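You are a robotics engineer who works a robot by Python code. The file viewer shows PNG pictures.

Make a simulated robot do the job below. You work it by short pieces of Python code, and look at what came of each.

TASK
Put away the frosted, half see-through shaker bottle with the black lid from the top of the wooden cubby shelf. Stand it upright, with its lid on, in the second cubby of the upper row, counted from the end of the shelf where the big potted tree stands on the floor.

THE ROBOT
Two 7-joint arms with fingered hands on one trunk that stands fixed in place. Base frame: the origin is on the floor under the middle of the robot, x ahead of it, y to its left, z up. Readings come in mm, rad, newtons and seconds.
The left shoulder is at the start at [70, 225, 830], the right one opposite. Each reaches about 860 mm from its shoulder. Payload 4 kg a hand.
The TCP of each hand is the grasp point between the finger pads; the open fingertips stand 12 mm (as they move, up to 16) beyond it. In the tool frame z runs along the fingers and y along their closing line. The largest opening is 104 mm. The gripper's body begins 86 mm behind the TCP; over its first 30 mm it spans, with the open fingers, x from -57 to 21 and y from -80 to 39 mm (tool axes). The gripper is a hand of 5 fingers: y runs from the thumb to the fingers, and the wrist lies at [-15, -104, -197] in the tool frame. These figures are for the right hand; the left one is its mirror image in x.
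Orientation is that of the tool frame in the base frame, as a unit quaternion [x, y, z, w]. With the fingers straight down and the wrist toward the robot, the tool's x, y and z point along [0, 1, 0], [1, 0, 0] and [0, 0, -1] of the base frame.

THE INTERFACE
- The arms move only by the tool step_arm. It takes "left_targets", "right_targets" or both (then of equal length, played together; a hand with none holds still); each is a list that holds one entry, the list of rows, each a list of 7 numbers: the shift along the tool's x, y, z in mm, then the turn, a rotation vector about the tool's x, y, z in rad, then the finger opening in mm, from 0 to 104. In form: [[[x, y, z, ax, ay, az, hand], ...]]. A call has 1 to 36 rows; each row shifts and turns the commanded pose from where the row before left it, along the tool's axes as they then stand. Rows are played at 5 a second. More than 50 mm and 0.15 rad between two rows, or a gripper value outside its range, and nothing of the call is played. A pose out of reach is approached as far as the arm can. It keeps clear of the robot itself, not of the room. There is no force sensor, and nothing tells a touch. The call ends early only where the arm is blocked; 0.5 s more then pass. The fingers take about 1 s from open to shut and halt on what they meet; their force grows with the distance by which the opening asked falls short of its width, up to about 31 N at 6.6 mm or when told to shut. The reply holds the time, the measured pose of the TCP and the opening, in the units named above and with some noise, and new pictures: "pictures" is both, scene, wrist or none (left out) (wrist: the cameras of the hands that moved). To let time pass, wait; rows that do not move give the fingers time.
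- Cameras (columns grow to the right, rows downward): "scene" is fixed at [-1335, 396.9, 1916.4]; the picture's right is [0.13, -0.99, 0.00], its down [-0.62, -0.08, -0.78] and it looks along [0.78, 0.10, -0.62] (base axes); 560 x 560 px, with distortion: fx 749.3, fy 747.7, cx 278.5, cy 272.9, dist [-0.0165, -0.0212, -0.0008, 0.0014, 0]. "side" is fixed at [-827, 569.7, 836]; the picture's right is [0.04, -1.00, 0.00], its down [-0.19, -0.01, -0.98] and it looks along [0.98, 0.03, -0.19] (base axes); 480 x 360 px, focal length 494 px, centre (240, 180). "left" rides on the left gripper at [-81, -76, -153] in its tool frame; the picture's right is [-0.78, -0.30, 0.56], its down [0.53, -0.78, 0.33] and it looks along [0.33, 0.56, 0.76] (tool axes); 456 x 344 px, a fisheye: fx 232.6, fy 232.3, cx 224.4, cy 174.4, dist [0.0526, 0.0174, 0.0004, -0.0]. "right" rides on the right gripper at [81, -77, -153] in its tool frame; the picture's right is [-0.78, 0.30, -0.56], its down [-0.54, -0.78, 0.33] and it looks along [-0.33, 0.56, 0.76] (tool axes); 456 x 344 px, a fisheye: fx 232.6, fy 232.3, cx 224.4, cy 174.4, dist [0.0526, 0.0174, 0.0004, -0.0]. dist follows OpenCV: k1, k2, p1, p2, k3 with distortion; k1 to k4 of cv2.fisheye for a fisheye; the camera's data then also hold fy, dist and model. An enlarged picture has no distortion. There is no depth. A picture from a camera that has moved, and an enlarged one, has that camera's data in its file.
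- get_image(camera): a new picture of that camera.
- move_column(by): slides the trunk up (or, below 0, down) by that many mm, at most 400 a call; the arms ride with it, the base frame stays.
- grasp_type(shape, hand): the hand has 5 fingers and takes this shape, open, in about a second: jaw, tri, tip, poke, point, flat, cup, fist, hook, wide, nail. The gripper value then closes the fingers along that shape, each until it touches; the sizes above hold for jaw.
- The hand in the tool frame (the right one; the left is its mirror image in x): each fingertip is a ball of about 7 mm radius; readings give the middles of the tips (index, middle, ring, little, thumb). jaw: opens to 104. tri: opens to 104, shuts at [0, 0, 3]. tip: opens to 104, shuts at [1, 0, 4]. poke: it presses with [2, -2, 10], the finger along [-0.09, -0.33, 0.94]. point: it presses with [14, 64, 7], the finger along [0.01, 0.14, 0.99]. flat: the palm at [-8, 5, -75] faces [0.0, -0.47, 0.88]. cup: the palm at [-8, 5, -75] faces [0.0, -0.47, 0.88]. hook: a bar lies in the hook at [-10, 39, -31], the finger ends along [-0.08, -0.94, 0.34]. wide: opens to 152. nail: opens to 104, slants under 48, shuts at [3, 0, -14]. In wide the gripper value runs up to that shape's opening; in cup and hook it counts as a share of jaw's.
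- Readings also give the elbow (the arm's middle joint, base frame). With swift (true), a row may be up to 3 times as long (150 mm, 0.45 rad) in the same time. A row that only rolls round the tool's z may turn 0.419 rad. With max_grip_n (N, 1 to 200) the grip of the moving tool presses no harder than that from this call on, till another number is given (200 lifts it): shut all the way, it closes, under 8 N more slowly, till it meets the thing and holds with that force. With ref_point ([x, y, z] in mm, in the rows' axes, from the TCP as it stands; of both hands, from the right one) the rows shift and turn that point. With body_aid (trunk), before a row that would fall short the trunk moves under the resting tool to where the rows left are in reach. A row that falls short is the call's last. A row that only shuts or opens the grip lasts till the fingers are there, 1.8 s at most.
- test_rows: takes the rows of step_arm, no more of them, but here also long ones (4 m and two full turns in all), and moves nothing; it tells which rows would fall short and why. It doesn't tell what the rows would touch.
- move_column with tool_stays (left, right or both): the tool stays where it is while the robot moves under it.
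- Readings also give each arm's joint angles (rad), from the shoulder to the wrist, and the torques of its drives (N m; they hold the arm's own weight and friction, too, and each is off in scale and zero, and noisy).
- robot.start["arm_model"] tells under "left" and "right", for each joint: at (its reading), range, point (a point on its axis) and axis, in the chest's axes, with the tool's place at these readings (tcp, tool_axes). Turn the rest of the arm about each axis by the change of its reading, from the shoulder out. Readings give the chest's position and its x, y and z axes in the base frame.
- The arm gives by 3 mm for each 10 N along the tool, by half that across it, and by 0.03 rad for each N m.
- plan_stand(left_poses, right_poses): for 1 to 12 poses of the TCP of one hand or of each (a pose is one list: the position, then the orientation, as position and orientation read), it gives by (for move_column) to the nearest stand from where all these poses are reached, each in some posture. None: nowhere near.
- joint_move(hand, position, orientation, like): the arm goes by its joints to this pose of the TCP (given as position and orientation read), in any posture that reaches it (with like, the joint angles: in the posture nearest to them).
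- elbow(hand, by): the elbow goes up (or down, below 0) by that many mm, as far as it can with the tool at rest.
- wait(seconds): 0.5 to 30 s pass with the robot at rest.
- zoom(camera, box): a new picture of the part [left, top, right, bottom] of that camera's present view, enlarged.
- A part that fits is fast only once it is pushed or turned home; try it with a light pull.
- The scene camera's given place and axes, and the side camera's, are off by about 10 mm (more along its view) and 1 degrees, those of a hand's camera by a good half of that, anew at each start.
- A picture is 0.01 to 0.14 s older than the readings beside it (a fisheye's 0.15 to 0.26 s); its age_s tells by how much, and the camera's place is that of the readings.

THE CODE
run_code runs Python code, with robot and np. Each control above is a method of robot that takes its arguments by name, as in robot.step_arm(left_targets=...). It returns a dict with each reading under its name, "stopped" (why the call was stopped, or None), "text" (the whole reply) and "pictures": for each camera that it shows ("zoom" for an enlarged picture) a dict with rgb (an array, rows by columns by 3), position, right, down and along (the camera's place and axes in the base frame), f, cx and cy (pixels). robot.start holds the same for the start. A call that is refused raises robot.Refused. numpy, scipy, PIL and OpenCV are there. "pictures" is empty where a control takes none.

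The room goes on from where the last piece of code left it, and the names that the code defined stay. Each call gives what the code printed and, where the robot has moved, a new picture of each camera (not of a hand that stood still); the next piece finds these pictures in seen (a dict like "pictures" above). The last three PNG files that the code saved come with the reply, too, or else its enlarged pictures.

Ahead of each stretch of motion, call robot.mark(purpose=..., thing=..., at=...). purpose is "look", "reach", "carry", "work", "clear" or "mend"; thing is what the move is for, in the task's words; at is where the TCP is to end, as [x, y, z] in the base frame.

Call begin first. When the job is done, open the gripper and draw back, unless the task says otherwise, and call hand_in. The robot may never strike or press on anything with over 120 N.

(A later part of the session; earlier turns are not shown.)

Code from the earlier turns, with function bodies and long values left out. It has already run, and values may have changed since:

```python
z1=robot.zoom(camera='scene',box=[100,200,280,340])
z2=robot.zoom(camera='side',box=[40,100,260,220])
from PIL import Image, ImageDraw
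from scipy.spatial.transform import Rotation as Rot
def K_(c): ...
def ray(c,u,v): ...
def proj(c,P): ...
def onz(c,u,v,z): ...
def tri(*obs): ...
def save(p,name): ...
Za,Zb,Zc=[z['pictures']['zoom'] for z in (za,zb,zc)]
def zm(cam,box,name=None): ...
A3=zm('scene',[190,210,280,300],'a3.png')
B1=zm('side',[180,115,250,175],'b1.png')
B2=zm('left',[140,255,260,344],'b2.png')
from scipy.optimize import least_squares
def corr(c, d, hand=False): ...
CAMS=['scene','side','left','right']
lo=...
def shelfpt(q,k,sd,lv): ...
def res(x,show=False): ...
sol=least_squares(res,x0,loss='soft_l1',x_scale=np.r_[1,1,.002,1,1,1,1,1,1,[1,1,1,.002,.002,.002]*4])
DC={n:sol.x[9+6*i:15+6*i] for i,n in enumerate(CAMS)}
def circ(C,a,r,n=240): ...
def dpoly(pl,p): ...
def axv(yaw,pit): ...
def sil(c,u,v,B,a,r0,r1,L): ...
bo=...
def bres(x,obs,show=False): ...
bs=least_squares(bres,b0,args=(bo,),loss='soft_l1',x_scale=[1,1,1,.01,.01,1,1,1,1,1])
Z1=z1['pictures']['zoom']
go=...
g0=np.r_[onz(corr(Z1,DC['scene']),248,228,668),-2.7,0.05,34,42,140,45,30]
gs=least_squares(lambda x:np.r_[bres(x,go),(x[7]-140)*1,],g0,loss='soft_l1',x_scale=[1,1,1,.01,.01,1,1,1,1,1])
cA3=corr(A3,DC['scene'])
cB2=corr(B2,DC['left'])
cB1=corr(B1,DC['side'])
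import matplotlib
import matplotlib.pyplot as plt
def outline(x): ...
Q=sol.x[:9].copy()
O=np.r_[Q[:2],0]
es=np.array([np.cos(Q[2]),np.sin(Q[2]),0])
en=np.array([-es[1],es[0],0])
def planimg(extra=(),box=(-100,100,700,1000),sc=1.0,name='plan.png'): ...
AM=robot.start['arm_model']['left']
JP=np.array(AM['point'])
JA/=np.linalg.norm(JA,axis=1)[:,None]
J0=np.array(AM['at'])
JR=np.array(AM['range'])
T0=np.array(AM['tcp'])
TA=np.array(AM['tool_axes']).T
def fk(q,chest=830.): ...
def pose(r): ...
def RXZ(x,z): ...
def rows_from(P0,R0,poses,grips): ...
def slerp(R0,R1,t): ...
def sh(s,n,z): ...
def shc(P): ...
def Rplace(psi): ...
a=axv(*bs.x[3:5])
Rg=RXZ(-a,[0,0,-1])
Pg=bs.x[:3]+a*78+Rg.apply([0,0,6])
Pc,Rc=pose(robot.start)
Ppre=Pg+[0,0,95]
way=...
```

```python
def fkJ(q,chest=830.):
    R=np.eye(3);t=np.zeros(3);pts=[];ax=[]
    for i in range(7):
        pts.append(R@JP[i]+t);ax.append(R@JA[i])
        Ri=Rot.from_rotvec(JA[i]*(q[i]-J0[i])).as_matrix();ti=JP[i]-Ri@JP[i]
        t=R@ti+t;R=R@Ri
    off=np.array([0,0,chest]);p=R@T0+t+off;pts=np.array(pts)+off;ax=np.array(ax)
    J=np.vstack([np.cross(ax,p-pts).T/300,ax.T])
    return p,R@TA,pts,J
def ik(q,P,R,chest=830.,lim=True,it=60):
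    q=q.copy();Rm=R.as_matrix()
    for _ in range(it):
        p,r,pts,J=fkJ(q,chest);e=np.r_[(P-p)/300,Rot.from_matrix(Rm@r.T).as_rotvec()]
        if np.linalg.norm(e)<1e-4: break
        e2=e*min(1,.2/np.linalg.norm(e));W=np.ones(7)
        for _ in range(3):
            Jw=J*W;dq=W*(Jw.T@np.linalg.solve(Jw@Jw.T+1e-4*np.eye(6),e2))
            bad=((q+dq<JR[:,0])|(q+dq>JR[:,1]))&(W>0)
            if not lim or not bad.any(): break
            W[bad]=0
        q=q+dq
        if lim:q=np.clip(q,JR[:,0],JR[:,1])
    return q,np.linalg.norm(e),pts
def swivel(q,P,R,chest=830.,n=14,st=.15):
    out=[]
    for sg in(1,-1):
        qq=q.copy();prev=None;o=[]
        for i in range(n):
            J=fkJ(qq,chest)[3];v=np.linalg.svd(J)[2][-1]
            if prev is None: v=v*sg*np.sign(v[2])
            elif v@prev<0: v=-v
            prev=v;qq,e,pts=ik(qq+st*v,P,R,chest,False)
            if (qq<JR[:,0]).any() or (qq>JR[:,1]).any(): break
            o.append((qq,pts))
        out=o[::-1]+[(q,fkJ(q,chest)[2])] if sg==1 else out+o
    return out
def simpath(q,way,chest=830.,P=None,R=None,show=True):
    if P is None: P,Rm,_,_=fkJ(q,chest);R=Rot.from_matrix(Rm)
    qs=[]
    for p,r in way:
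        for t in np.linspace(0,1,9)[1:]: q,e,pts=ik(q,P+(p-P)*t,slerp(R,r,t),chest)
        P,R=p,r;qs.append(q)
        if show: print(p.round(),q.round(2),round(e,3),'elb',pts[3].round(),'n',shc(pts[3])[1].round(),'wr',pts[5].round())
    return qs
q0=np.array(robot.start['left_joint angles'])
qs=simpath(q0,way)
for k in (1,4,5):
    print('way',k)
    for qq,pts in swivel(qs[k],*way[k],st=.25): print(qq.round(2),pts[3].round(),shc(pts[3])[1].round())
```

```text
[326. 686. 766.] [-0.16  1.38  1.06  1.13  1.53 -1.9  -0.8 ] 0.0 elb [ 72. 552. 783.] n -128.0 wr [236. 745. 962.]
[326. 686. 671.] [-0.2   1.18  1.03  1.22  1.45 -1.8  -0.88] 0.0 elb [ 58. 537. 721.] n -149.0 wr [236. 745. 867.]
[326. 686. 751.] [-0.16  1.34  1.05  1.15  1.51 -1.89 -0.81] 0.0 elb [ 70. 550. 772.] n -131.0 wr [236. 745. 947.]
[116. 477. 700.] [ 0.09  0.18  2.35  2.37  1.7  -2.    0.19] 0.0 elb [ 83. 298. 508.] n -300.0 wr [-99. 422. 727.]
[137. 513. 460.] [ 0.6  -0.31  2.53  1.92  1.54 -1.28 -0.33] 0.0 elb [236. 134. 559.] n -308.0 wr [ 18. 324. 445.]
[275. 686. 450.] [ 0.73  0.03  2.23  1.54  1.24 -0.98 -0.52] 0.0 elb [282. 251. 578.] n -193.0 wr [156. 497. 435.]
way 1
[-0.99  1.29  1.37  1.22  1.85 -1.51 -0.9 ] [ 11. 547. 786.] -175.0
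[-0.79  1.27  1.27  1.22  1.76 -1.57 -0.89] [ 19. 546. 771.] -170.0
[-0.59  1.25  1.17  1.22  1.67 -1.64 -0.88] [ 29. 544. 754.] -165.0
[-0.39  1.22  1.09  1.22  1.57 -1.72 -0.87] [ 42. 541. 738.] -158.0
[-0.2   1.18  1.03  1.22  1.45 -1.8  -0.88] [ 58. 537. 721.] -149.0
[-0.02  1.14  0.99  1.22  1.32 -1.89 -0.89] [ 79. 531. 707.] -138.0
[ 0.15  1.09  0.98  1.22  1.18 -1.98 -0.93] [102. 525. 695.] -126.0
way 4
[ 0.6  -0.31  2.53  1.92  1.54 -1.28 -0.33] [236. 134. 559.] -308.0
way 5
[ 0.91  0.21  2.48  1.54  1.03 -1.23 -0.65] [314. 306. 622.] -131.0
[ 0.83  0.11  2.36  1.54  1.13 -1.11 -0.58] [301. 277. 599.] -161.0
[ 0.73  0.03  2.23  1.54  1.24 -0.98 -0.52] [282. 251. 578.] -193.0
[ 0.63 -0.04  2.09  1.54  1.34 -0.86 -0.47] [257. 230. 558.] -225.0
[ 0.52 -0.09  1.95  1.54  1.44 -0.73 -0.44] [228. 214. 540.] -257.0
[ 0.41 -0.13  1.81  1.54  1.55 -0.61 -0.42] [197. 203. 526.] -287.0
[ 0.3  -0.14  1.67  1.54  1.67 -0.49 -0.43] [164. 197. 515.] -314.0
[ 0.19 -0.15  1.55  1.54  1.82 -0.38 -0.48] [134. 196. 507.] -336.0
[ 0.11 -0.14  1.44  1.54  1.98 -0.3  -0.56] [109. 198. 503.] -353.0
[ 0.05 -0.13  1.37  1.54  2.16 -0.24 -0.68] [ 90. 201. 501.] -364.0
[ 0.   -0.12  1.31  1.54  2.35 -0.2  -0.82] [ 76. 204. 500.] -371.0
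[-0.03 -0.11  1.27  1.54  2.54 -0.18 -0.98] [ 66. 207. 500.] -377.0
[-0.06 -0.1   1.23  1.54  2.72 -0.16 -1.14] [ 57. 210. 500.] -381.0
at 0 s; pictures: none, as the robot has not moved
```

```python
def test(way,P=None,R=None):
    P=Pc if P is None else P;R=Rc if R is None else R
    return robot.test_rows(left_targets=[rows_from(P,R,way,[100]*len(way))])['text'].split('\n')[0]
for psi in(-15,0,15,30):
  for s in (165,120):
    Rp=Rplace(psi)
    way=[(Ppre,Rg),(Pg,Rg),(Pg+[0,0,80],Rg),(sh(s+10,-85,720),slerp(Rg,Rp,.5)),(sh(s,-85,580),slerp(Rg,Rp,.85)),(sh(s,-80,460),Rp),(sh(150,110,450),Rp)]
    print('psi',psi,'s',s,test(way))
    qs=simpath(q0,way[:3],show=False);simpath(qs[-1],way[3:])
```

```text
psi -15 s 165 every row is in reach
[144. 541. 720.] [-0.31  0.53  1.91  1.9   1.81 -2.    0.1 ] 0.0 elb [-22. 407. 570.] n -297.0 wr [-52. 611. 802.]
[137. 548. 580.] [-0.09  0.07  2.    1.79  1.64 -1.79  0.08] 0.0 elb [ 34. 268. 504.] n -356.0 wr [-87. 543. 585.]
[141. 552. 460.] [ 0.01 -0.04  2.05  1.5   1.57 -1.66 -0.11] 0.0 elb [ 63. 230. 500.] n -362.0 wr [-77. 502. 445.]
[264. 697. 450.] [ 0.13  0.35  1.85  1.02  1.38 -1.4  -0.25] 0.0 elb [104. 356. 529.] n -244.0 wr [ 47. 647. 435.]
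psi -15 s 120 every row is in reach
[112. 573. 720.] [-0.44  0.57  1.97  1.73  1.85 -2.   -0.  ] 0.0 elb [-51. 418. 590.] n -310.0 wr [-84. 643. 802.]
[105. 580. 580.] [-0.2   0.16  2.    1.64  1.7  -1.77  0.04] 0.0 elb [ -1. 295. 515.] n -362.0 wr [-118.  574.  585.]
[109. 583. 460.] [-0.1   0.06  2.02  1.35  1.63 -1.65 -0.13] 0.0 elb [ 28. 261. 504.] n -365.0 wr [-109.  534.  445.]
[264. 697. 450.] [ 0.1   0.34  1.81  1.02  1.43 -1.37 -0.24] 0.0 elb [ 97. 355. 527.] n -250.0 wr [ 47. 647. 435.]
psi 0 s 165 every row is in reach
[144. 541. 720.] [-0.21  0.49  1.98  1.99  1.73 -2.01  0.12] 0.0 elb [  4. 395. 555.] n -288.0 wr [-63. 582. 793.]
[137. 548. 580.] [ 0.09  0.01  2.14  1.94  1.52 -1.75  0.07] 0.0 elb [ 90. 243. 501.] n -334.0 wr [-79. 492. 579.]
[141. 552. 460.] [ 0.21 -0.11  2.24  1.66  1.47 -1.58 -0.13] 0.0 elb [128. 205. 505.] n -335.0 wr [-57. 447. 445.]
[264. 697. 450.] [ 0.33  0.21  2.01  1.27  1.23 -1.3  -0.25] 0.0 elb [166. 313. 526.] n -231.0 wr [ 67. 592. 435.]
psi 0 s 120 every row is in reach
[112. 573. 720.] [-0.32  0.53  2.03  1.82  1.75 -2.    0.03] 0.0 elb [-25. 408. 572.] n -298.0 wr [-95. 614. 793.]
[105. 580. 580.] [-0.01  0.09  2.15  1.8   1.56 -1.73  0.06] 0.0 elb [ 55. 272. 503.] n -338.0 wr [-111.  524.  579.]
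[109. 583. 460.] [ 0.11 -0.02  2.22  1.54  1.5  -1.57 -0.12] 0.0 elb [ 94. 234. 501.] n -338.0 wr [-89. 479. 445.]
[264. 697. 450.] [ 0.31  0.2   1.98  1.27  1.26 -1.28 -0.24] 0.0 elb [161. 310. 524.] n -237.0 wr [ 67. 592. 435.]
psi 15 s 165 every row is in reach
[144. 541. 720.] [-0.11  0.45  2.03  2.08  1.64 -2.01  0.11] 0.0 elb [ 31. 384. 543.] n -276.0 wr [-70. 552. 784.]
[137. 548. 580.] [ 0.29 -0.04  2.29  2.07  1.42 -1.69  0.01] 0.0 elb [150. 226. 510.] n -304.0 wr [-61. 444. 573.]
[141. 552. 460.] [ 0.44 -0.13  2.43  1.78  1.4  -1.49 -0.2 ] 0.0 elb [195. 194. 526.] n -295.0 wr [-23. 400. 445.]
[264. 697. 450.] [ 0.56  0.14  2.18  1.43  1.14 -1.2  -0.35] 0.0 elb [233. 288. 550.] n -201.0 wr [101. 545. 435.]
psi 15 s 120 every row is in reach
[112. 573. 720.] [-0.2   0.5   2.09  1.92  1.66 -2.    0.04] 0.0 elb [  4. 399. 557.] n -284.0 wr [-102.  584.  784.]
[105. 580. 580.] [ 0.18  0.05  2.29  1.94  1.43 -1.69  0.02] 0.0 elb [117. 258. 505.] n -304.0 wr [-93. 476. 573.]
[109. 583. 460.] [ 0.34 -0.05  2.41  1.69  1.39 -1.49 -0.16] 0.0 elb [165. 223. 514.] n -295.0 wr [-55. 432. 445.]
[264. 697. 450.] [ 0.55  0.14  2.16  1.43  1.15 -1.19 -0.34] 0.0 elb [231. 286. 548.] n -204.0 wr [101. 545. 435.]
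psi 30 s 165 every row is in reach
[144. 541. 720.] [ 0.    0.41  2.09  2.18  1.55 -2.    0.09] 0.0 elb [ 61. 373. 535.] n -262.0 wr [-72. 521. 773.]
[137. 548. 580.] [ 0.5  -0.07  2.42  2.17  1.34 -1.62 -0.1 ] 0.0 elb [215. 216. 533.] n -265.0 wr [-32. 402. 566.]
[141. 552. 460.] [ 0.64 -0.15  2.55  1.87  1.4  -1.35 -0.31] 0.0 elb [252. 186. 557.] n -260.0 wr [ 22. 363. 445.]
[264. 697. 450.] [ 0.77  0.11  2.3   1.52  1.16 -1.06 -0.53] 0.0 elb [287. 276. 586.] n -172.0 wr [146. 508. 435.]
psi 30 s 120 every row is in reach
[112. 573. 720.] [-0.09  0.48  2.15  2.02  1.57 -2.    0.02] 0.0 elb [ 34. 391. 547.] n -268.0 wr [-104.  553.  773.]
[105. 580. 580.] [ 0.39  0.04  2.41  2.07  1.33 -1.63 -0.06] 0.0 elb [183. 250. 520.] n -263.0 wr [-64. 434. 566.]
[109. 583. 460.] [ 0.56 -0.04  2.55  1.8   1.35 -1.37 -0.26] 0.0 elb [230. 222. 541.] n -250.0 wr [-10. 394. 445.]
[264. 697. 450.] [ 0.78  0.12  2.32  1.52  1.15 -1.07 -0.54] 0.0 elb [289. 279. 588.] n -168.0 wr [146. 508. 435.]
at 0 s; pictures: scene, side
```

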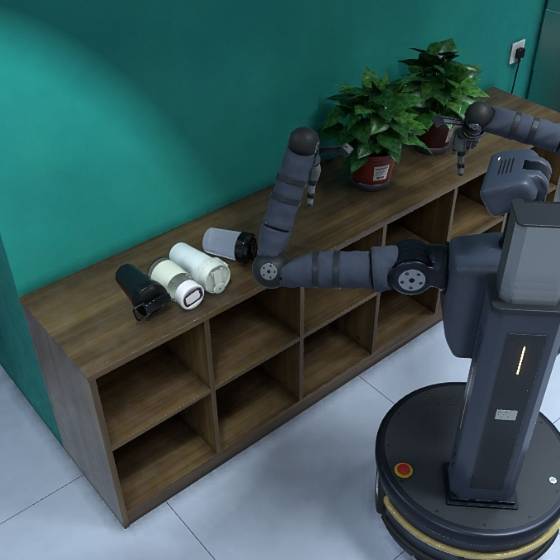

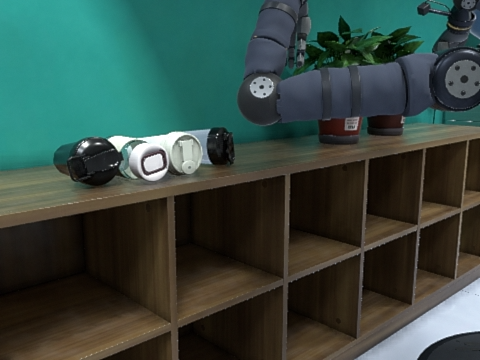

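```python
from scipy.interpolate import CubicSpline,PchipInterpolator
from scipy.spatial.transform import RotationSpline
def path(P0,R0,way,vmax=36,wmax=0.11,ramp=2):
    Ps=np.array([P0]+[w[0] for w in way]);Rs=Rot.concatenate([R0]+[w[1] for w in way])
    d=[max(np.linalg.norm(Ps[i+1]-Ps[i])/vmax,(Rs[i].inv()*Rs[i+1]).magnitude()/wmax) for i in range(len(way))]
    u=np.r_[0,np.cumsum(d)]
    fp=PchipInterpolator(u,Ps);fr=PchipInterpolator(u,(R0.inv()*Rs).as_rotvec())
    uu=np.linspace(0,u[-1],600);PP=fp(uu);RR=R0*Rot.from_rotvec(fr(uu))
    c=np.r_[0,np.cumsum(np.maximum(np.linalg.norm(np.diff(PP,axis=0),axis=1)/vmax,(RR[:-1].inv()*RR[1:]).magnitude()/wmax))]
    n=int(np.ceil(c[-1]+ramp));w=np.array([min(1,(i+1)/(ramp+1),(n-i)/(ramp+1)) for i in range(n)])
    t=np.interp(np.cumsum(w)/w.sum()*c[-1],c,uu)
    return [(fp(x),R0*Rot.from_rotvec(fr(x))) for x in t]
CMD=[Pc,Rc]
def go(poses,grips,**kw):
    global last
    if np.isscalar(grips): grips=[grips]*len(poses)
    rows=rows_from(*CMD,poses,grips)
    last=robot.step_arm(left_targets=[rows],**kw)
    CMD[:]=poses[-1]
    P,R=pose(last)
    print('stopped',last['stopped'],'t',last['time_s'],'P',P,'err',P-CMD[0],(R*CMD[1].inv()).as_rotvec(),'gap',last['left_finger_gap'])
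    print('q',last['left_joint angles'],'elbow',last['left_elbow'],'chest',last['chest position'])
    return last
ps=path(Pc,Rc,[(np.array([325,610,815.]),slerp(Rc,Rg,.7)),(Ppre,Rg)])
print(len(ps))
robot.mark(purpose='reach',thing='frosted shaker bottle with the black lid',at=[float(v) for v in Pg])
r1=go(ps,np.linspace(104,100,len(ps)))
```

```text
9
stopped None t 2.9 P [328.7 685.4 768.1] err [ 2.403 -0.172  1.718] [-0.001 -0.     0.002] gap 96.6
q [-0.089, 1.37, 1.009, 1.131, 1.51, -1.909, -0.794] elbow [75.5, 555.9, 783.0] chest [-0.5, 0.2, 831.5]
at 3 s; pictures: scene, left, side
```

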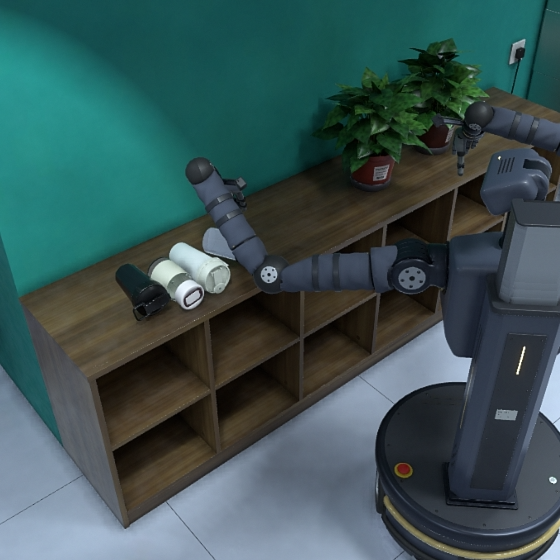

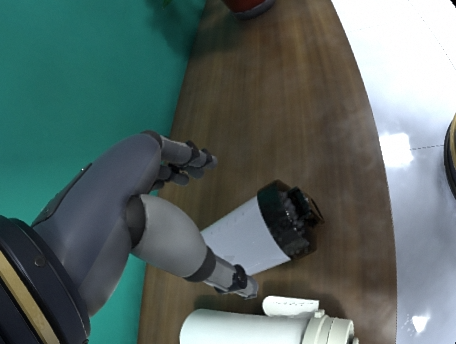

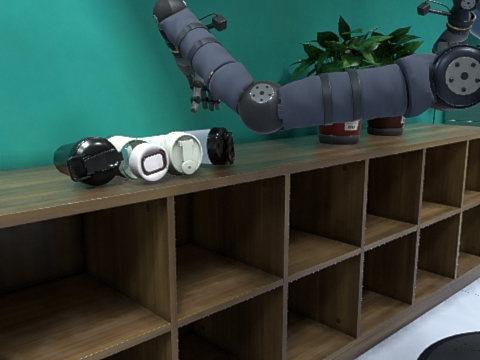

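```python
def overlay(c,n,curves,name,sc=2):
    cc=corr(c,DC[n]);im=Image.fromarray(c['rgb']).resize((c['rgb'].shape[1]*sc,c['rgb'].shape[0]*sc),Image.BICUBIC);d=ImageDraw.Draw(im)
    for pts,col in curves:
        pts=np.atleast_2d(pts);ok=(pts-cc['position'])@cc['along']>20
        if not ok.any(): continue
        uv=(proj(cc,pts[ok])+.5)*sc-.5
        if len(uv)==1: d.ellipse([uv[0,0]-4,uv[0,1]-4,uv[0,0]+4,uv[0,1]+4],outline=col)
        else: d.line([tuple(p) for p in uv],col,1)
    im.save(name)
def bcurves(x,col='red'):
    B=x[:3];a=axv(x[3],x[4]);r0,r1,L,Rl,Hl=x[5:10]
    return [(circ(B,a,r0),col),(circ(B+a*L/2,a,(r0+r1)/2),col),(circ(B+a*L,a,Rl),col),(circ(B+a*(L+Hl),a,Rl),col)]
def line(a,b): return np.linspace(a,b,40)
def scurves():
    L=[(line(sh(-340,0,z),sh(900,0,z)),'yellow') for z in Q[5:8]]+[(line(sh(-340,377,Q[5]),sh(900,377,Q[5])),'yellow')]
    for k in (1,2):
        for sd in(-1,1): L.append((line(sh((k-1)*Q[3]+sd*8,0,Q[8]),sh((k-1)*Q[3]+sd*8,0,Q[6])),'yellow'))
    return L
def tips(r): 
    P,R=pose(r);return P+R.apply(np.array(r['left_fingertips']))
E0=seen['left'];E1=zm('left',[170,160,350,340]);E2=zm('side',[160,70,280,180])
cv=bcurves(bs.x)+bcurves(gs.x,'blue')+scurves()+[(t,'lime') for t in tips(r1)]+[(np.array([229.5,687,681.6]),'red'),(np.array([268,727.4,678]),'red')]
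overlay(E0,'left',cv,'o0.png');overlay(E1,'left',cv,'o1.png');overlay(E2,'side',cv,'o2.png')
print(r1['left_fingertips'])
```

```text
[[-6.6, 57.1, 2.6], [10.6, 57.3, 4.6], [27.3, 58.0, 0.6], [42.8, 56.0, -19.2], [-0.4, -57.8, 2.2]]
at 3 s; pictures: o0.png, o1.png, o2.png
```

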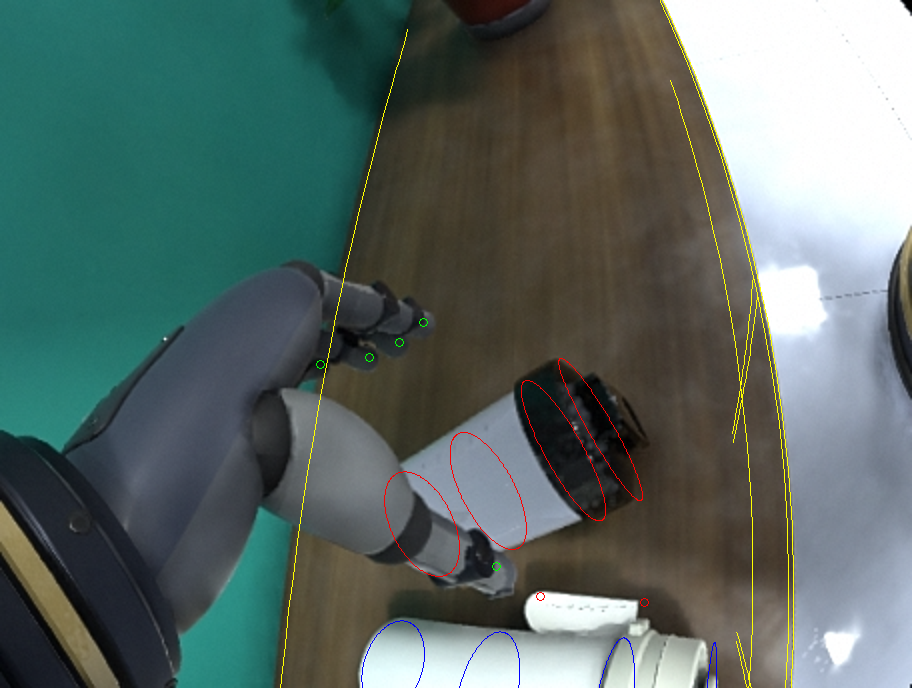

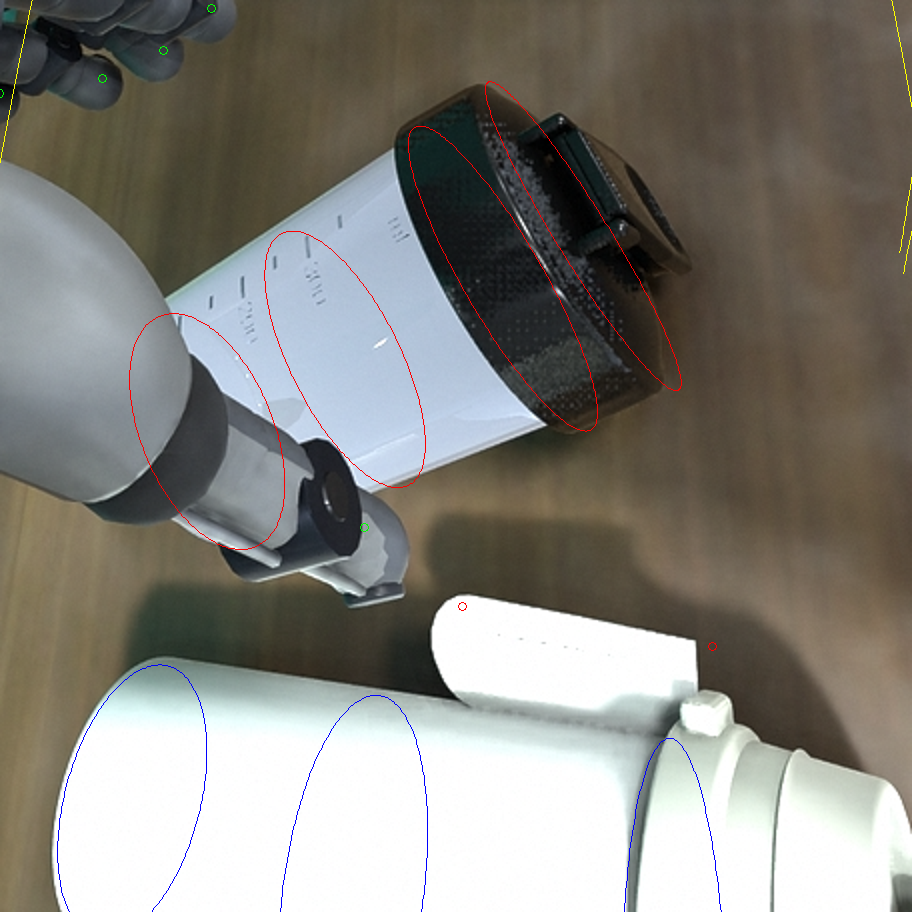

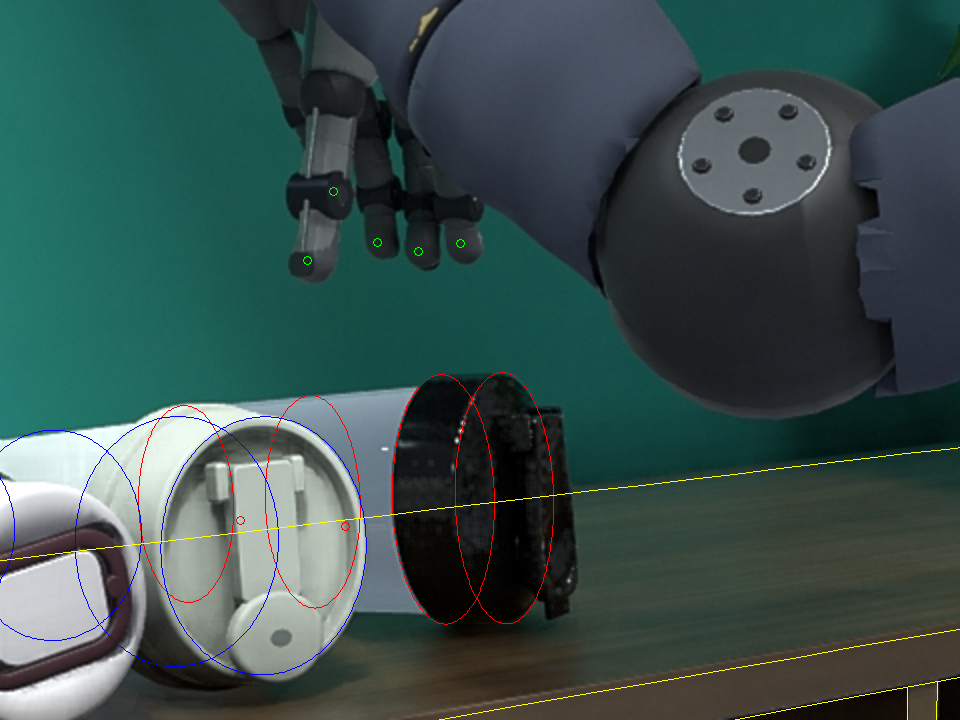

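```python
h=lambda L:[(u/2,v/2) for u,v in L]
bo2=bo+[(E1,'left','lid0',h([(396,145),(405,210),(450,310),(510,390),(550,425)])),(E1,'left','lids',h([(430,108),(460,91),(610,418),(650,398)])),
(E1,'left','body',h([(180,288),(280,222),(390,152),(390,487),(470,455),(540,428)])),(E1,'left','lid1',h([(495,180),(558,291),(610,350)]))]
tp=tips(r1)
lo+=[(E1,'left',tp[1],79,27.5,2),(E1,'left',tp[2],47.5,41,2),(E1,'left',tp[0],106,8,2),(E2,'side',tp[2],190.5,120,1.5),(E2,'side',tp[1],211,126,1.5),(E2,'side',tp[0],232.5,122.5,1.5),(E2,'side',tp[4],156.5,130,2)]
def jres(x):
    for i,n in enumerate(CAMS): DC[n]=x[9+6*i:15+6*i]
    b=x[33:];a=axv(b[3],b[4]);ca=np.cos(b[4])
    low=[(b[2]-b[5]*ca-x[5])/1.5,(b[2]+a[2]*b[7]-b[8]*ca-x[5])/1.5]
    return np.r_[res(x[:33]),bres(b,bo2)/2,low]
js=least_squares(jres,np.r_[sol.x,bs.x],loss='soft_l1',x_scale=np.r_[1,1,.002,1,1,1,1,1,1,[1,1,1,.002,.002,.002]*4,1,1,1,.01,.01,1,1,1,1,1],max_nfev=25)
jres(js.x);bres(js.x[33:],bo2,True)
print(js.x[:9]);print(js.x[9:33].reshape(4,6));print(js.x[33:],np.degrees(js.x[36:38]))
```

```text
scene bot [0.453 0.025 1.128 0.926 0.879 0.326]
scene lid0 [0.651 1.066 0.545 0.212 0.191]
scene body [-0.003 -0.174 -0.603 -0.15   0.065  0.445]
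scene lids [-0.112 -0.21  -2.73  -0.235]
side lid0 [0.479 0.703 0.173 0.126 0.133]
side lid1 [2.456 1.124 0.061]
side lids [ 0.731 -0.402  0.268  0.546]
side body [ 0.666  0.285 -0.173 -0.007  0.23 ]
left bot [0.137 1.804 0.581 0.262 0.527]
left lid0 [0.033 0.407 2.012 3.836]
left lids [0.354 1.307]
left body [-0.076  0.085  0.268]
left lid0 [1.185 0.826 1.908 0.24  0.681]
left lids [ 0.772  0.177  0.231 -0.607]
left body [ 1.596  1.171 -0.361 -0.276 -0.555 -0.421]
left lid1 [1.871 2.128 1.418]
[ 84.593 727.532  -0.789 331.377  16.315 634.046 612.865 356.383  71.929]
[[ -2.666   2.076   0.54   -0.001   0.027   0.033]
 [  4.667   4.474   2.398  -0.007   0.001  -0.   ]
 [  1.061  -0.24   -0.313   0.001   0.004   0.006]
 [  0.76   -0.704 -15.103  -0.004   0.005  -0.002]]
[357.626 760.478 670.391  -1.917   0.077  36.245  40.698 103.979  44.298  23.214] [-109.839    4.409]
at 3 s; pictures: none, as the robot has not moved
```

```python
Q=js.x[:9].copy();O=np.r_[Q[:2],0];es=np.array([np.cos(Q[2]),np.sin(Q[2]),0]);en=np.array([-es[1],es[0],0])
BX=js.x[33:].copy();a=axv(*BX[3:5]);Rg=RXZ(-a,[0,0,-1]);Pg=BX[:3]+a*78+Rg.apply([0,0,4])
CMD[0]=CMD[0]+np.array([1.9,0,1.1])
ps=path(*CMD,[(Pg+[0,0,50],Rg),(Pg,Rg)],vmax=24)
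print(Pg,len(ps))
robot.mark(purpose='reach',thing='frosted shaker bottle with the black lid',at=[float(v) for v in Pg])
r2=go(ps,96)
```

```text
[331.129 687.035 672.399] 6
stopped None t 4.7 P [331.1 687.3 671.8] err [-0.029  0.265 -0.599] [ 0.004 -0.001  0.004] gap 97.1
q [-0.164, 1.203, 0.991, 1.185, 1.461, -1.806, -0.89] elbow [63.6, 540.1, 726.5] chest [0.3, -0.1, 829.7]
at 5 s; pictures: scene, left, side
```

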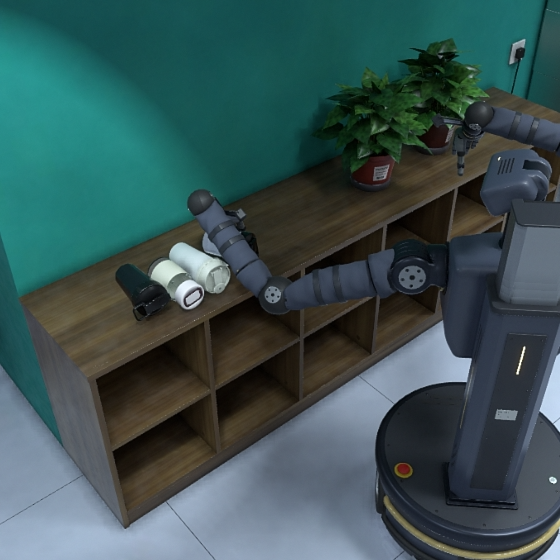

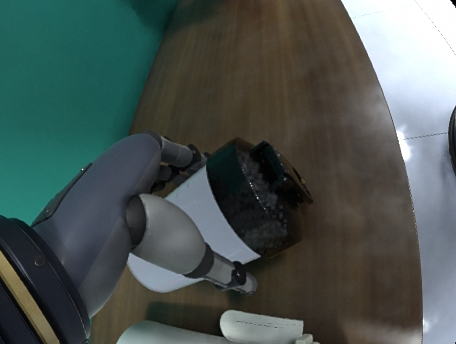

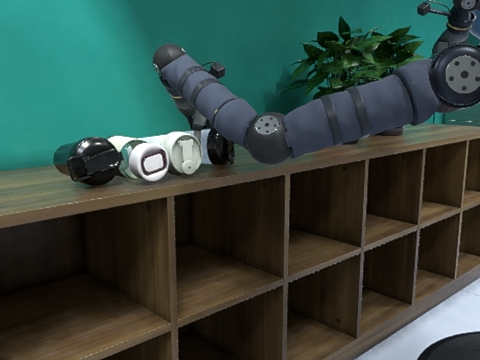

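```python
F0=zm('left',[110,120,330,340])
overlay(F0,'left',bcurves(BX)+[(t,'lime') for t in tips(r2)],'o0.png')
r3=go([tuple(CMD)],0,max_grip_n=22)
print(r3['left_fingertips'])
F1=zm('left',[110,120,330,340])
overlay(F1,'left',bcurves(BX)+[(t,'lime') for t in tips(r3)],'o1.png')
```

```text
stopped None t 6.4 P [330.7 687.4 672. ] err [-0.429  0.365 -0.399] [0.002 0.001 0.005] gap 77.9
q [-0.164, 1.203, 0.991, 1.185, 1.461, -1.806, -0.89] elbow [63.6, 540.1, 726.5] chest [0.2, -0.1, 829.7]
[[-5.1, 49.1, 5.7], [10.8, 41.1, 4.2], [26.6, 43.7, 0.0], [42.2, 43.9, -12.2], [-0.8, -42.2, 2.7]]
at 6 s; pictures: scene, left, side, o0.png, o1.png
```

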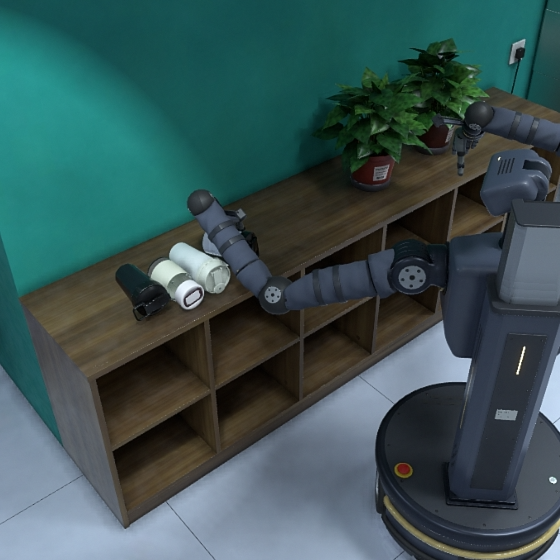

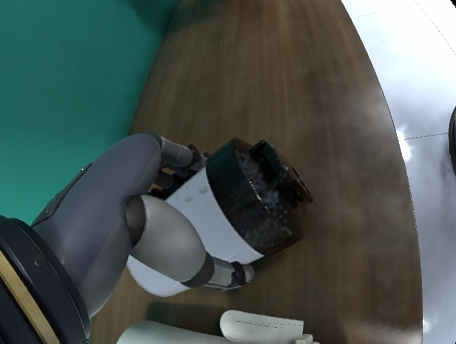

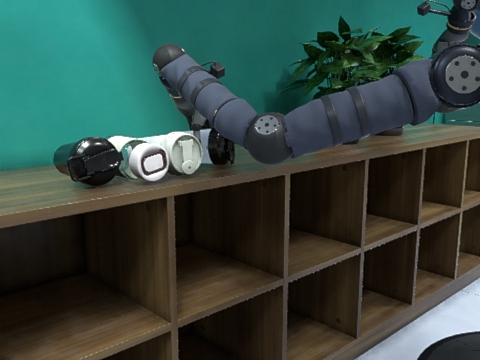

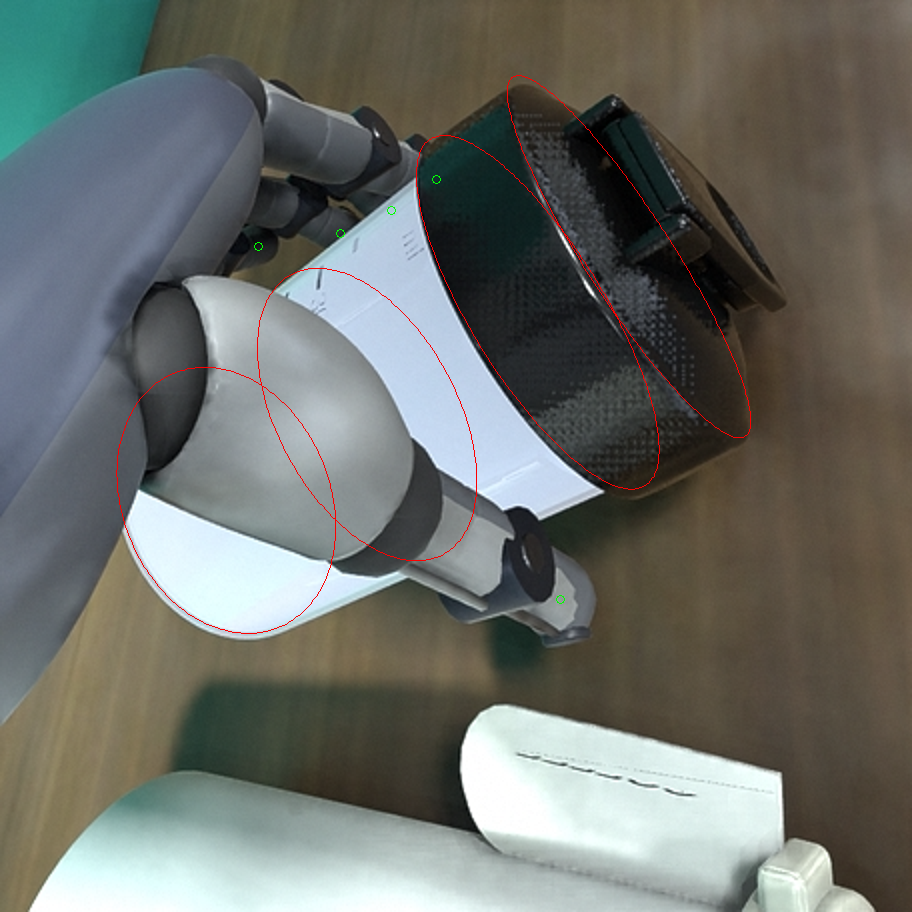

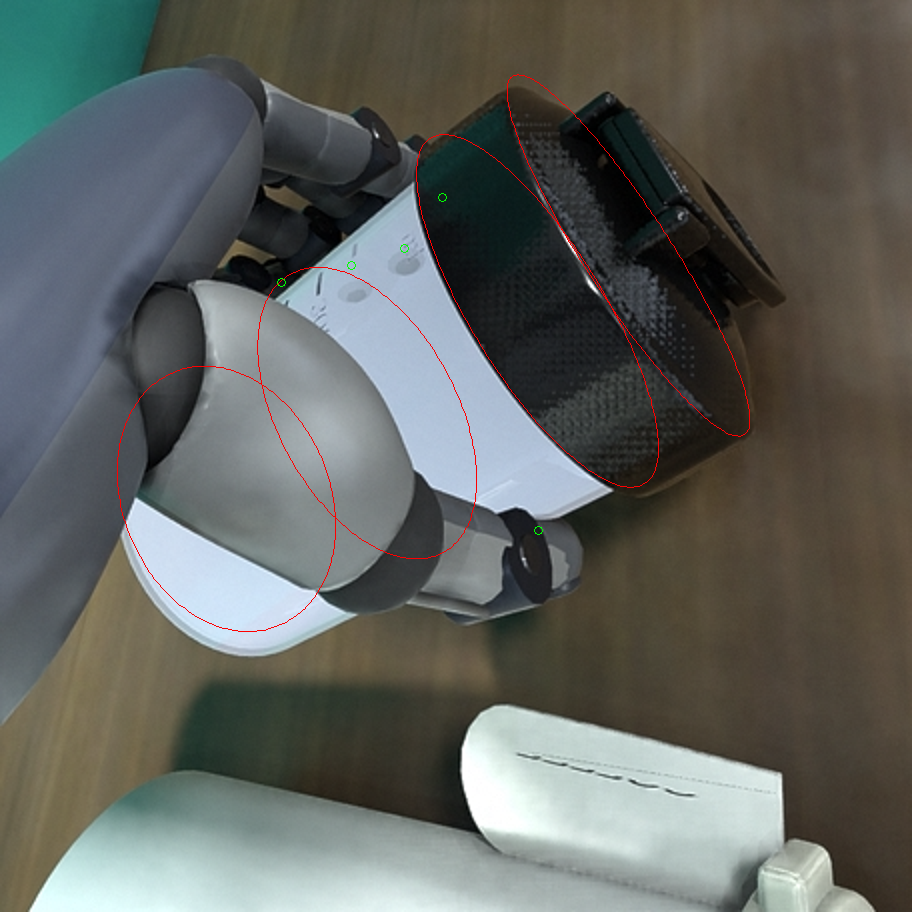

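```python
def boxes():
    L=[((-340,0,Q[6]),(1670,378,Q[5])),((-340,0,Q[7]-16),(1670,378,Q[7])),((-340,365,0),(1670,1000,3000)),((-340,0,0),(1670,378,Q[8]))]
    L+=[(((k-1)*Q[3]-8.2,0,0),((k-1)*Q[3]+8.2,378,Q[6])) for k in range(7)]
    return L
def dshelf(P):
    S=shc(P);return np.min([np.linalg.norm(np.maximum(np.maximum(np.array(lo_)-S,S-np.array(hi)),0),axis=1) for lo_,hi in boxes()],0)
def dothers(P):
    S=shc(P);lo_=np.array([-230,20,630]);hi=np.array([135,270,728])
    return np.linalg.norm(np.maximum(np.maximum(lo_-S,S-hi),0),axis=1)
botT=np.vstack([circ(np.array([78-h_,0,-4.]),np.array([1.,0,0]),r_,24) for h_,r_ in[(0,37),(50,39),(104,45),(128,45),(150,38)]])
handS=[((x,y,z),10) for x in(-12,48) for y,z in[(48,3),(60,-25),(62,-60),(30,-90),(0,-120)]]+[((0,-48,3),12),((0,-55,-30),14),((0,-50,-70),22),((-81,-76,-153),28),((-45,-85,-170),20),((15,-104,-197),45),((15,-60,-140),42)]
HC=np.array([c for c,_ in handS],float);HR=np.array([r for _,r in handS],float)
def check(ps,q):
    for i,(p,r) in enumerate(ps):
        q,e,pts=ik(q,p,r)
        B=p+r.apply(botT);H=p+r.apply(HC);A=np.linspace(pts[3],pts[5],8)
        print(i,shc(p).round(),'bottle',dshelf(B).min().round(),dothers(B).min().round(),'hand',(dshelf(H)-HR).min().round(),(dothers(H)-HR).min().round(),'arm',(dshelf(A)-52).min().round(),(dothers(A)-52).min().round(),'q',q.round(2),round(e,3))
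    return q
PSI=20;Rp=Rplace(PSI)
print(shc(CMD[0]))
wl=[(CMD[0]+[0,0,30],Rg),(sh(203,135,755),Rg)]
wc=[(sh(195,30,780),slerp(Rg,Rp,.25)),(sh(160,-75,735),slerp(Rg,Rp,.65)),(sh(145,-90,630),Rp)]
wd=[(sh(145,-85,500),Rp),(sh(147,-60,462),Rp),(sh(160,120,452),Rp)]
p1=path(*CMD,wl,vmax=25);p2=path(*p1[-1],wc);p3=path(*p2[-1],wd)
qn=np.array(last['left_joint angles'])
check(p1+p2+p3,qn)
print(len(p1),len(p2),len(p3))
print(test(p1+p2,*CMD));print(test(wl+wc+wd,*CMD))
```

```text
[202.467 146.38  672.399]
0 [202. 146. 679.] bottle 7.0 1.0 hand 29.0 3.0 arm 102.0 29.0 q [-0.16  1.22  0.99  1.17  1.47 -1.81 -0.89] 0.0
1 [202. 146. 693.] bottle 21.0 1.0 hand 43.0 3.0 arm 110.0 37.0 q [-0.15  1.24  0.99  1.16  1.48 -1.83 -0.87] 0.0
2 [203. 146. 714.] bottle 42.0 1.0 hand 64.0 9.0 arm 121.0 50.0 q [-0.14  1.28  1.    1.15  1.5  -1.85 -0.85] 0.0
3 [203. 141. 735.] bottle 62.0 2.0 hand 84.0 13.0 arm 129.0 63.0 q [-0.13  1.31  1.02  1.15  1.51 -1.89 -0.83] 0.0
4 [203. 137. 748.] bottle 76.0 7.0 hand 98.0 18.0 arm 134.0 69.0 q [-0.13  1.33  1.03  1.16  1.51 -1.91 -0.81] 0.0
5 [203. 135. 755.] bottle 82.0 9.0 hand 104.0 22.0 arm 137.0 72.0 q [-0.12  1.34  1.04  1.16  1.51 -1.92 -0.79] 0.0
6 [203. 128. 758.] bottle 84.0 9.0 hand 107.0 24.0 arm 132.0 70.0 q [-0.12  1.3   1.09  1.2   1.5  -1.94 -0.75] 0.0
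7 [203. 114. 762.] bottle 87.0 9.0 hand 110.0 26.0 arm 123.0 68.0 q [-0.1   1.25  1.17  1.28  1.47 -1.98 -0.67] 0.0
8 [202.  94. 769.] bottle 90.0 9.0 hand 113.0 30.0 arm 123.0 72.0 q [-0.2   1.18  1.32  1.38  1.52 -1.97 -0.55] 0.0
9 [201.  75. 774.] bottle 92.0 8.0 hand 115.0 33.0 arm 119.0 75.0 q [-0.18  1.11  1.4   1.48  1.52 -1.99 -0.44] 0.0
10 [199.  57. 777.] bottle 92.0 6.0 hand 116.0 35.0 arm 122.0 84.0 q [-0.2   1.05  1.49  1.57  1.54 -1.99 -0.34] 0.0
11 [197.  41. 780.] bottle 91.0 5.0 hand 116.0 38.0 arm 123.0 91.0 q [-0.18  0.98  1.55  1.65  1.54 -1.99 -0.24] 0.0
12 [194.  26. 780.] bottle 88.0 1.0 hand 115.0 45.0 arm 125.0 99.0 q [-0.16  0.92  1.62  1.72  1.54 -1.99 -0.16] 0.0
13 [191.  12. 779.] bottle 83.0 0.0 hand 114.0 54.0 arm 130.0 111.0 q [-0.14  0.86  1.68  1.79  1.54 -1.99 -0.08] 0.0
14 [187.  -3. 776.] bottle 77.0 1.0 hand 115.0 47.0 arm 138.0 124.0 q [-0.12  0.8   1.74  1.85  1.54 -1.99 -0.01] 0.0
15 [183. -17. 772.] bottle 70.0 11.0 hand 117.0 38.0 arm 148.0 138.0 q [-0.1   0.73  1.8   1.91  1.54 -1.99  0.05] 0.0
16 [179. -31. 768.] bottle 62.0 4.0 hand 116.0 28.0 arm 157.0 154.0 q [-0.08  0.67  1.86  1.97  1.54 -1.98  0.11] 0.0
17 [174. -43. 762.] bottle 57.0 2.0 hand 109.0 17.0 arm 168.0 171.0 q [-0.06  0.61  1.92  2.02  1.54 -1.98  0.16] 0.0
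18 [170. -55. 756.] bottle 53.0 16.0 hand 100.0 13.0 arm 180.0 188.0 q [-0.03  0.55  1.98  2.07  1.53 -1.96  0.2 ] 0.0
19 [167. -64. 749.] bottle 51.0 29.0 hand 91.0 19.0 arm 191.0 204.0 q [-0.    0.49  2.03  2.11  1.52 -1.95  0.24] 0.0
20 [163. -71. 742.] bottle 48.0 40.0 hand 82.0 28.0 arm 201.0 218.0 q [ 0.03  0.44  2.08  2.15  1.51 -1.93  0.27] 0.0
21 [160. -75. 735.] bottle 46.0 47.0 hand 74.0 35.0 arm 209.0 229.0 q [ 0.07  0.38  2.12  2.18  1.49 -1.9   0.3 ] 0.0
22 [157. -78. 726.] bottle 43.0 53.0 hand 66.0 41.0 arm 215.0 237.0 q [ 0.11  0.33  2.15  2.21  1.46 -1.87  0.32] 0.0
23 [154. -81. 716.] bottle 42.0 59.0 hand 57.0 47.0 arm 214.0 245.0 q [ 0.15  0.27  2.18  2.24  1.43 -1.84  0.34] 0.0
24 [152. -83. 705.] bottle 44.0 64.0 hand 49.0 53.0 arm 214.0 253.0 q [ 0.2   0.22  2.22  2.27  1.39 -1.81  0.35] 0.0
25 [150. -86. 692.] bottle 48.0 67.0 hand 45.0 59.0 arm 214.0 260.0 q [ 0.26  0.16  2.25  2.29  1.36 -1.77  0.35] 0.0
26 [148. -87. 678.] bottle 53.0 68.0 hand 45.0 64.0 arm 215.0 266.0 q [ 0.32  0.11  2.29  2.31  1.33 -1.73  0.35] 0.0
27 [146. -89. 663.] bottle 53.0 68.0 hand 49.0 70.0 arm 218.0 272.0 q [ 0.38  0.06  2.33  2.32  1.3  -1.68  0.34] 0.0
28 [145. -90. 647.] bottle 54.0 69.0 hand 54.0 74.0 arm 219.0 277.0 q [ 0.45  0.01  2.36  2.32  1.26 -1.63  0.33] 0.0
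29 [145. -90. 636.] bottle 55.0 69.0 hand 58.0 76.0 arm 216.0 279.0 q [ 0.5  -0.02  2.39  2.33  1.24 -1.59  0.32] 0.0
30 [145. -90. 630.] bottle 54.0 69.0 hand 58.0 77.0 arm 213.0 280.0 q [ 0.52 -0.03  2.4   2.33  1.23 -1.58  0.31] 0.0
31 [145. -90. 618.] bottle 50.0 69.0 hand 57.0 77.0 arm 215.0 281.0 q [ 0.53 -0.04  2.41  2.29  1.24 -1.57  0.27] 0.0
32 [145. -90. 594.] bottle 49.0 69.0 hand 57.0 80.0 arm 219.0 284.0 q [ 0.53 -0.06  2.43  2.23  1.27 -1.55  0.19] 0.0
33 [145. -89. 558.] bottle 48.0 71.0 hand 68.0 95.0 arm 224.0 291.0 q [ 0.53 -0.08  2.45  2.12  1.29 -1.53  0.08] 0.0
34 [145. -87. 523.] bottle 56.0 81.0 hand 91.0 117.0 arm 228.0 299.0 q [ 0.52 -0.09  2.47  2.01  1.32 -1.51 -0.03] 0.0
35 [145. -81. 487.] bottle 71.0 98.0 hand 92.0 143.0 arm 230.0 307.0 q [ 0.51 -0.08  2.48  1.88  1.33 -1.49 -0.14] 0.0
36 [147. -58. 462.] bottle 37.0 106.0 hand 57.0 156.0 arm 218.0 298.0 q [ 0.52 -0.06  2.45  1.78  1.31 -1.44 -0.23] 0.0
37 [150. -23. 457.] bottle 23.0 102.0 hand 43.0 152.0 arm 194.0 273.0 q [ 0.56 -0.02  2.4   1.73  1.26 -1.39 -0.27] 0.0
38 [152.  13. 454.] bottle 20.0 104.0 hand 40.0 154.0 arm 169.0 248.0 q [ 0.59  0.01  2.36  1.68  1.21 -1.33 -0.31] 0.0
39 [155.  48. 453.] bottle 18.0 105.0 hand 38.0 146.0 arm 140.0 223.0 q [ 0.63  0.05  2.31  1.62  1.17 -1.27 -0.35] 0.0
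40 [157.  84. 452.] bottle 18.0 106.0 hand 38.0 119.0 arm 108.0 200.0 q [ 0.66  0.09  2.27  1.54  1.13 -1.21 -0.39] 0.0
41 [159. 108. 452.] bottle 18.0 106.0 hand 38.0 103.0 arm 88.0 186.0 q [ 0.68  0.12  2.24  1.49  1.11 -1.17 -0.42] 0.0
42 [160. 120. 452.] bottle 18.0 106.0 hand 38.0 96.0 arm 79.0 180.0 q [ 0.68  0.14  2.23  1.46  1.1  -1.15 -0.43] 0.0
6 25 12
every row is in reach
every row is in reach
at 6 s; pictures: scene, side
```

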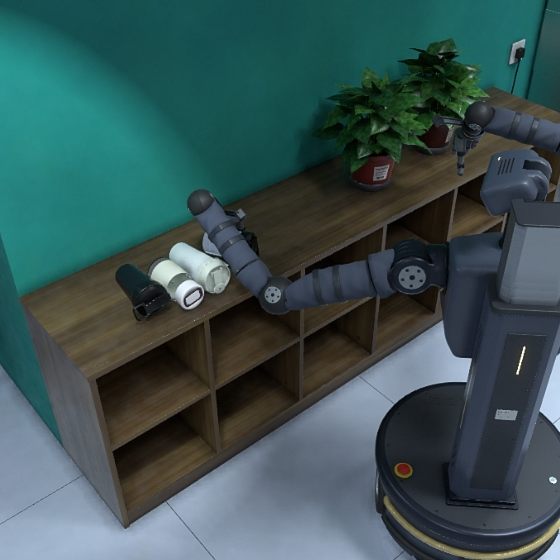

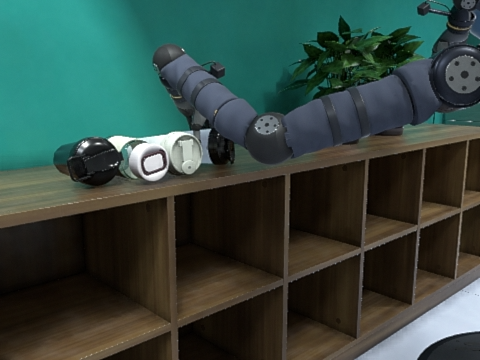

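```python
wl=[(CMD[0]+[0,0,30]+es*2,Rg),(sh(210,138,755),Rg)]
wc=[(sh(218,25,790),slerp(Rg,Rp,.2)),(sh(188,-90,752),slerp(Rg,Rp,.6)),(sh(148,-95,630),Rp)]
p1=path(*CMD,wl,vmax=25);p2=path(*p1[-1],wc,wmax=.125)
check(p1+p2,qn)
t_=test(p1+p2,*CMD);print(t_)
if t_.startswith('every'):
    robot.mark(purpose='carry',thing='frosted shaker bottle with the black lid',at=[float(v) for v in sh(160,120,436)])
    r4=go(p1,0)
    print(r4['left_fingertips'])
    F2=zm('left',[110,120,330,340])
```

```text
0 [203. 147. 679.] bottle 6.0 1.0 hand 29.0 3.0 arm 102.0 29.0 q [-0.16  1.22  0.98  1.17  1.47 -1.81 -0.89] 0.0
1 [204. 147. 693.] bottle 20.0 2.0 hand 43.0 4.0 arm 110.0 36.0 q [-0.15  1.24  0.99  1.17  1.48 -1.83 -0.87] 0.0
2 [205. 145. 714.] bottle 41.0 3.0 hand 63.0 11.0 arm 120.0 49.0 q [-0.14  1.28  0.99  1.16  1.5  -1.85 -0.85] 0.0
3 [207. 143. 735.] bottle 62.0 7.0 hand 84.0 17.0 arm 129.0 63.0 q [-0.13  1.31  1.    1.16  1.52 -1.87 -0.82] 0.0
4 [209. 140. 748.] bottle 75.0 12.0 hand 98.0 23.0 arm 135.0 69.0 q [-0.12  1.33  1.01  1.17  1.52 -1.89 -0.79] 0.0
5 [210. 138. 755.] bottle 82.0 15.0 hand 104.0 28.0 arm 137.0 72.0 q [-0.12  1.34  1.01  1.17  1.53 -1.9  -0.78] 0.0
6 [211. 128. 759.] bottle 85.0 16.0 hand 109.0 31.0 arm 131.0 70.0 q [-0.11  1.3   1.07  1.23  1.51 -1.93 -0.72] 0.0
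7 [214. 107. 767.] bottle 92.0 20.0 hand 115.0 38.0 arm 121.0 69.0 q [-0.09  1.23  1.17  1.34  1.49 -1.98 -0.61] 0.0
8 [217.  77. 778.] bottle 99.0 25.0 hand 122.0 48.0 arm 125.0 80.0 q [-0.23  1.16  1.35  1.49  1.56 -1.97 -0.45] 0.0
9 [219.  51. 786.] bottle 103.0 27.0 hand 127.0 55.0 arm 123.0 87.0 q [-0.2   1.08  1.44  1.62  1.57 -1.99 -0.31] 0.0
10 [218.  29. 790.] bottle 104.0 26.0 hand 128.0 62.0 arm 128.0 100.0 q [-0.21  1.    1.53  1.72  1.59 -1.99 -0.19] 0.0
11 [216.  10. 790.] bottle 99.0 21.0 hand 127.0 71.0 arm 133.0 110.0 q [-0.19  0.93  1.6   1.8   1.6  -2.   -0.09] 0.0
12 [213.  -8. 788.] bottle 93.0 17.0 hand 129.0 79.0 arm 139.0 123.0 q [-0.17  0.86  1.67  1.89  1.6  -2.   -0.01] 0.0
13 [210. -25. 784.] bottle 86.0 31.0 hand 132.0 70.0 arm 148.0 139.0 q [-0.15  0.78  1.74  1.96  1.61 -2.    0.07] 0.0
14 [206. -41. 780.] bottle 79.0 37.0 hand 131.0 60.0 arm 159.0 157.0 q [-0.12  0.71  1.81  2.03  1.61 -1.99  0.14] 0.0
15 [202. -56. 775.] bottle 75.0 29.0 hand 124.0 50.0 arm 172.0 174.0 q [-0.1   0.64  1.88  2.09  1.61 -1.99  0.2 ] 0.0
16 [198. -69. 769.] bottle 73.0 31.0 hand 116.0 45.0 arm 185.0 192.0 q [-0.07  0.57  1.95  2.15  1.61 -1.98  0.26] 0.0
17 [194. -79. 763.] bottle 71.0 43.0 hand 109.0 44.0 arm 197.0 210.0 q [-0.04  0.51  2.01  2.19  1.61 -1.97  0.3 ] 0.0
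18 [190. -87. 756.] bottle 70.0 53.0 hand 102.0 46.0 arm 208.0 226.0 q [-0.01  0.45  2.07  2.23  1.59 -1.95  0.34] 0.0
19 [186. -92. 749.] bottle 68.0 61.0 hand 95.0 51.0 arm 217.0 238.0 q [ 0.03  0.39  2.11  2.27  1.57 -1.92  0.36] 0.0
20 [182. -95. 740.] bottle 65.0 69.0 hand 87.0 57.0 arm 225.0 249.0 q [ 0.07  0.32  2.15  2.3   1.54 -1.9   0.38] 0.0
21 [178. -99. 729.] bottle 63.0 75.0 hand 78.0 63.0 arm 225.0 259.0 q [ 0.12  0.26  2.2   2.32  1.51 -1.87  0.39] 0.0
22 [ 173. -101.  716.] bottle 62.0 81.0 hand 70.0 70.0 arm 226.0 268.0 q [ 0.18  0.19  2.24  2.34  1.47 -1.83  0.39] 0.0
23 [ 169. -103.  701.] bottle 65.0 85.0 hand 64.0 75.0 arm 227.0 276.0 q [ 0.24  0.13  2.28  2.36  1.43 -1.8   0.38] 0.0
24 [ 164. -103.  685.] bottle 67.0 87.0 hand 61.0 79.0 arm 228.0 282.0 q [ 0.3   0.07  2.32  2.36  1.39 -1.75  0.37] 0.0
25 [ 159. -102.  668.] bottle 67.0 84.0 hand 62.0 82.0 arm 229.0 286.0 q [ 0.37  0.02  2.36  2.36  1.35 -1.7   0.35] 0.0
26 [ 154. -100.  649.] bottle 64.0 80.0 hand 64.0 83.0 arm 228.0 287.0 q [ 0.45 -0.02  2.39  2.35  1.3  -1.64  0.34] 0.0
27 [150. -97. 636.] bottle 62.0 76.0 hand 64.0 83.0 arm 222.0 286.0 q [ 0.5  -0.04  2.4   2.34  1.27 -1.6   0.32] 0.0
28 [148. -95. 630.] bottle 58.0 74.0 hand 63.0 82.0 arm 218.0 285.0 q [ 0.52 -0.05  2.41  2.34  1.25 -1.58  0.32] 0.0
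every row is in reach
stopped None t 8.0 P [330.6 676.8 753.8] err [ 0.108  1.015 -1.2  ] [0.002 0.001 0.005] gap 73.2
q [-0.101, 1.339, 1.005, 1.173, 1.518, -1.904, -0.78] elbow [72.6, 549.4, 770.1] chest [0.3, 0.0, 829.6]
[[-5.1, 49.1, 5.7], [10.0, 37.5, 3.8], [26.8, 41.6, -0.3], [42.2, 43.9, -12.2], [-1.4, -41.1, 3.5]]
at 8 s; pictures: scene, left, side, 052_zoom.png
```

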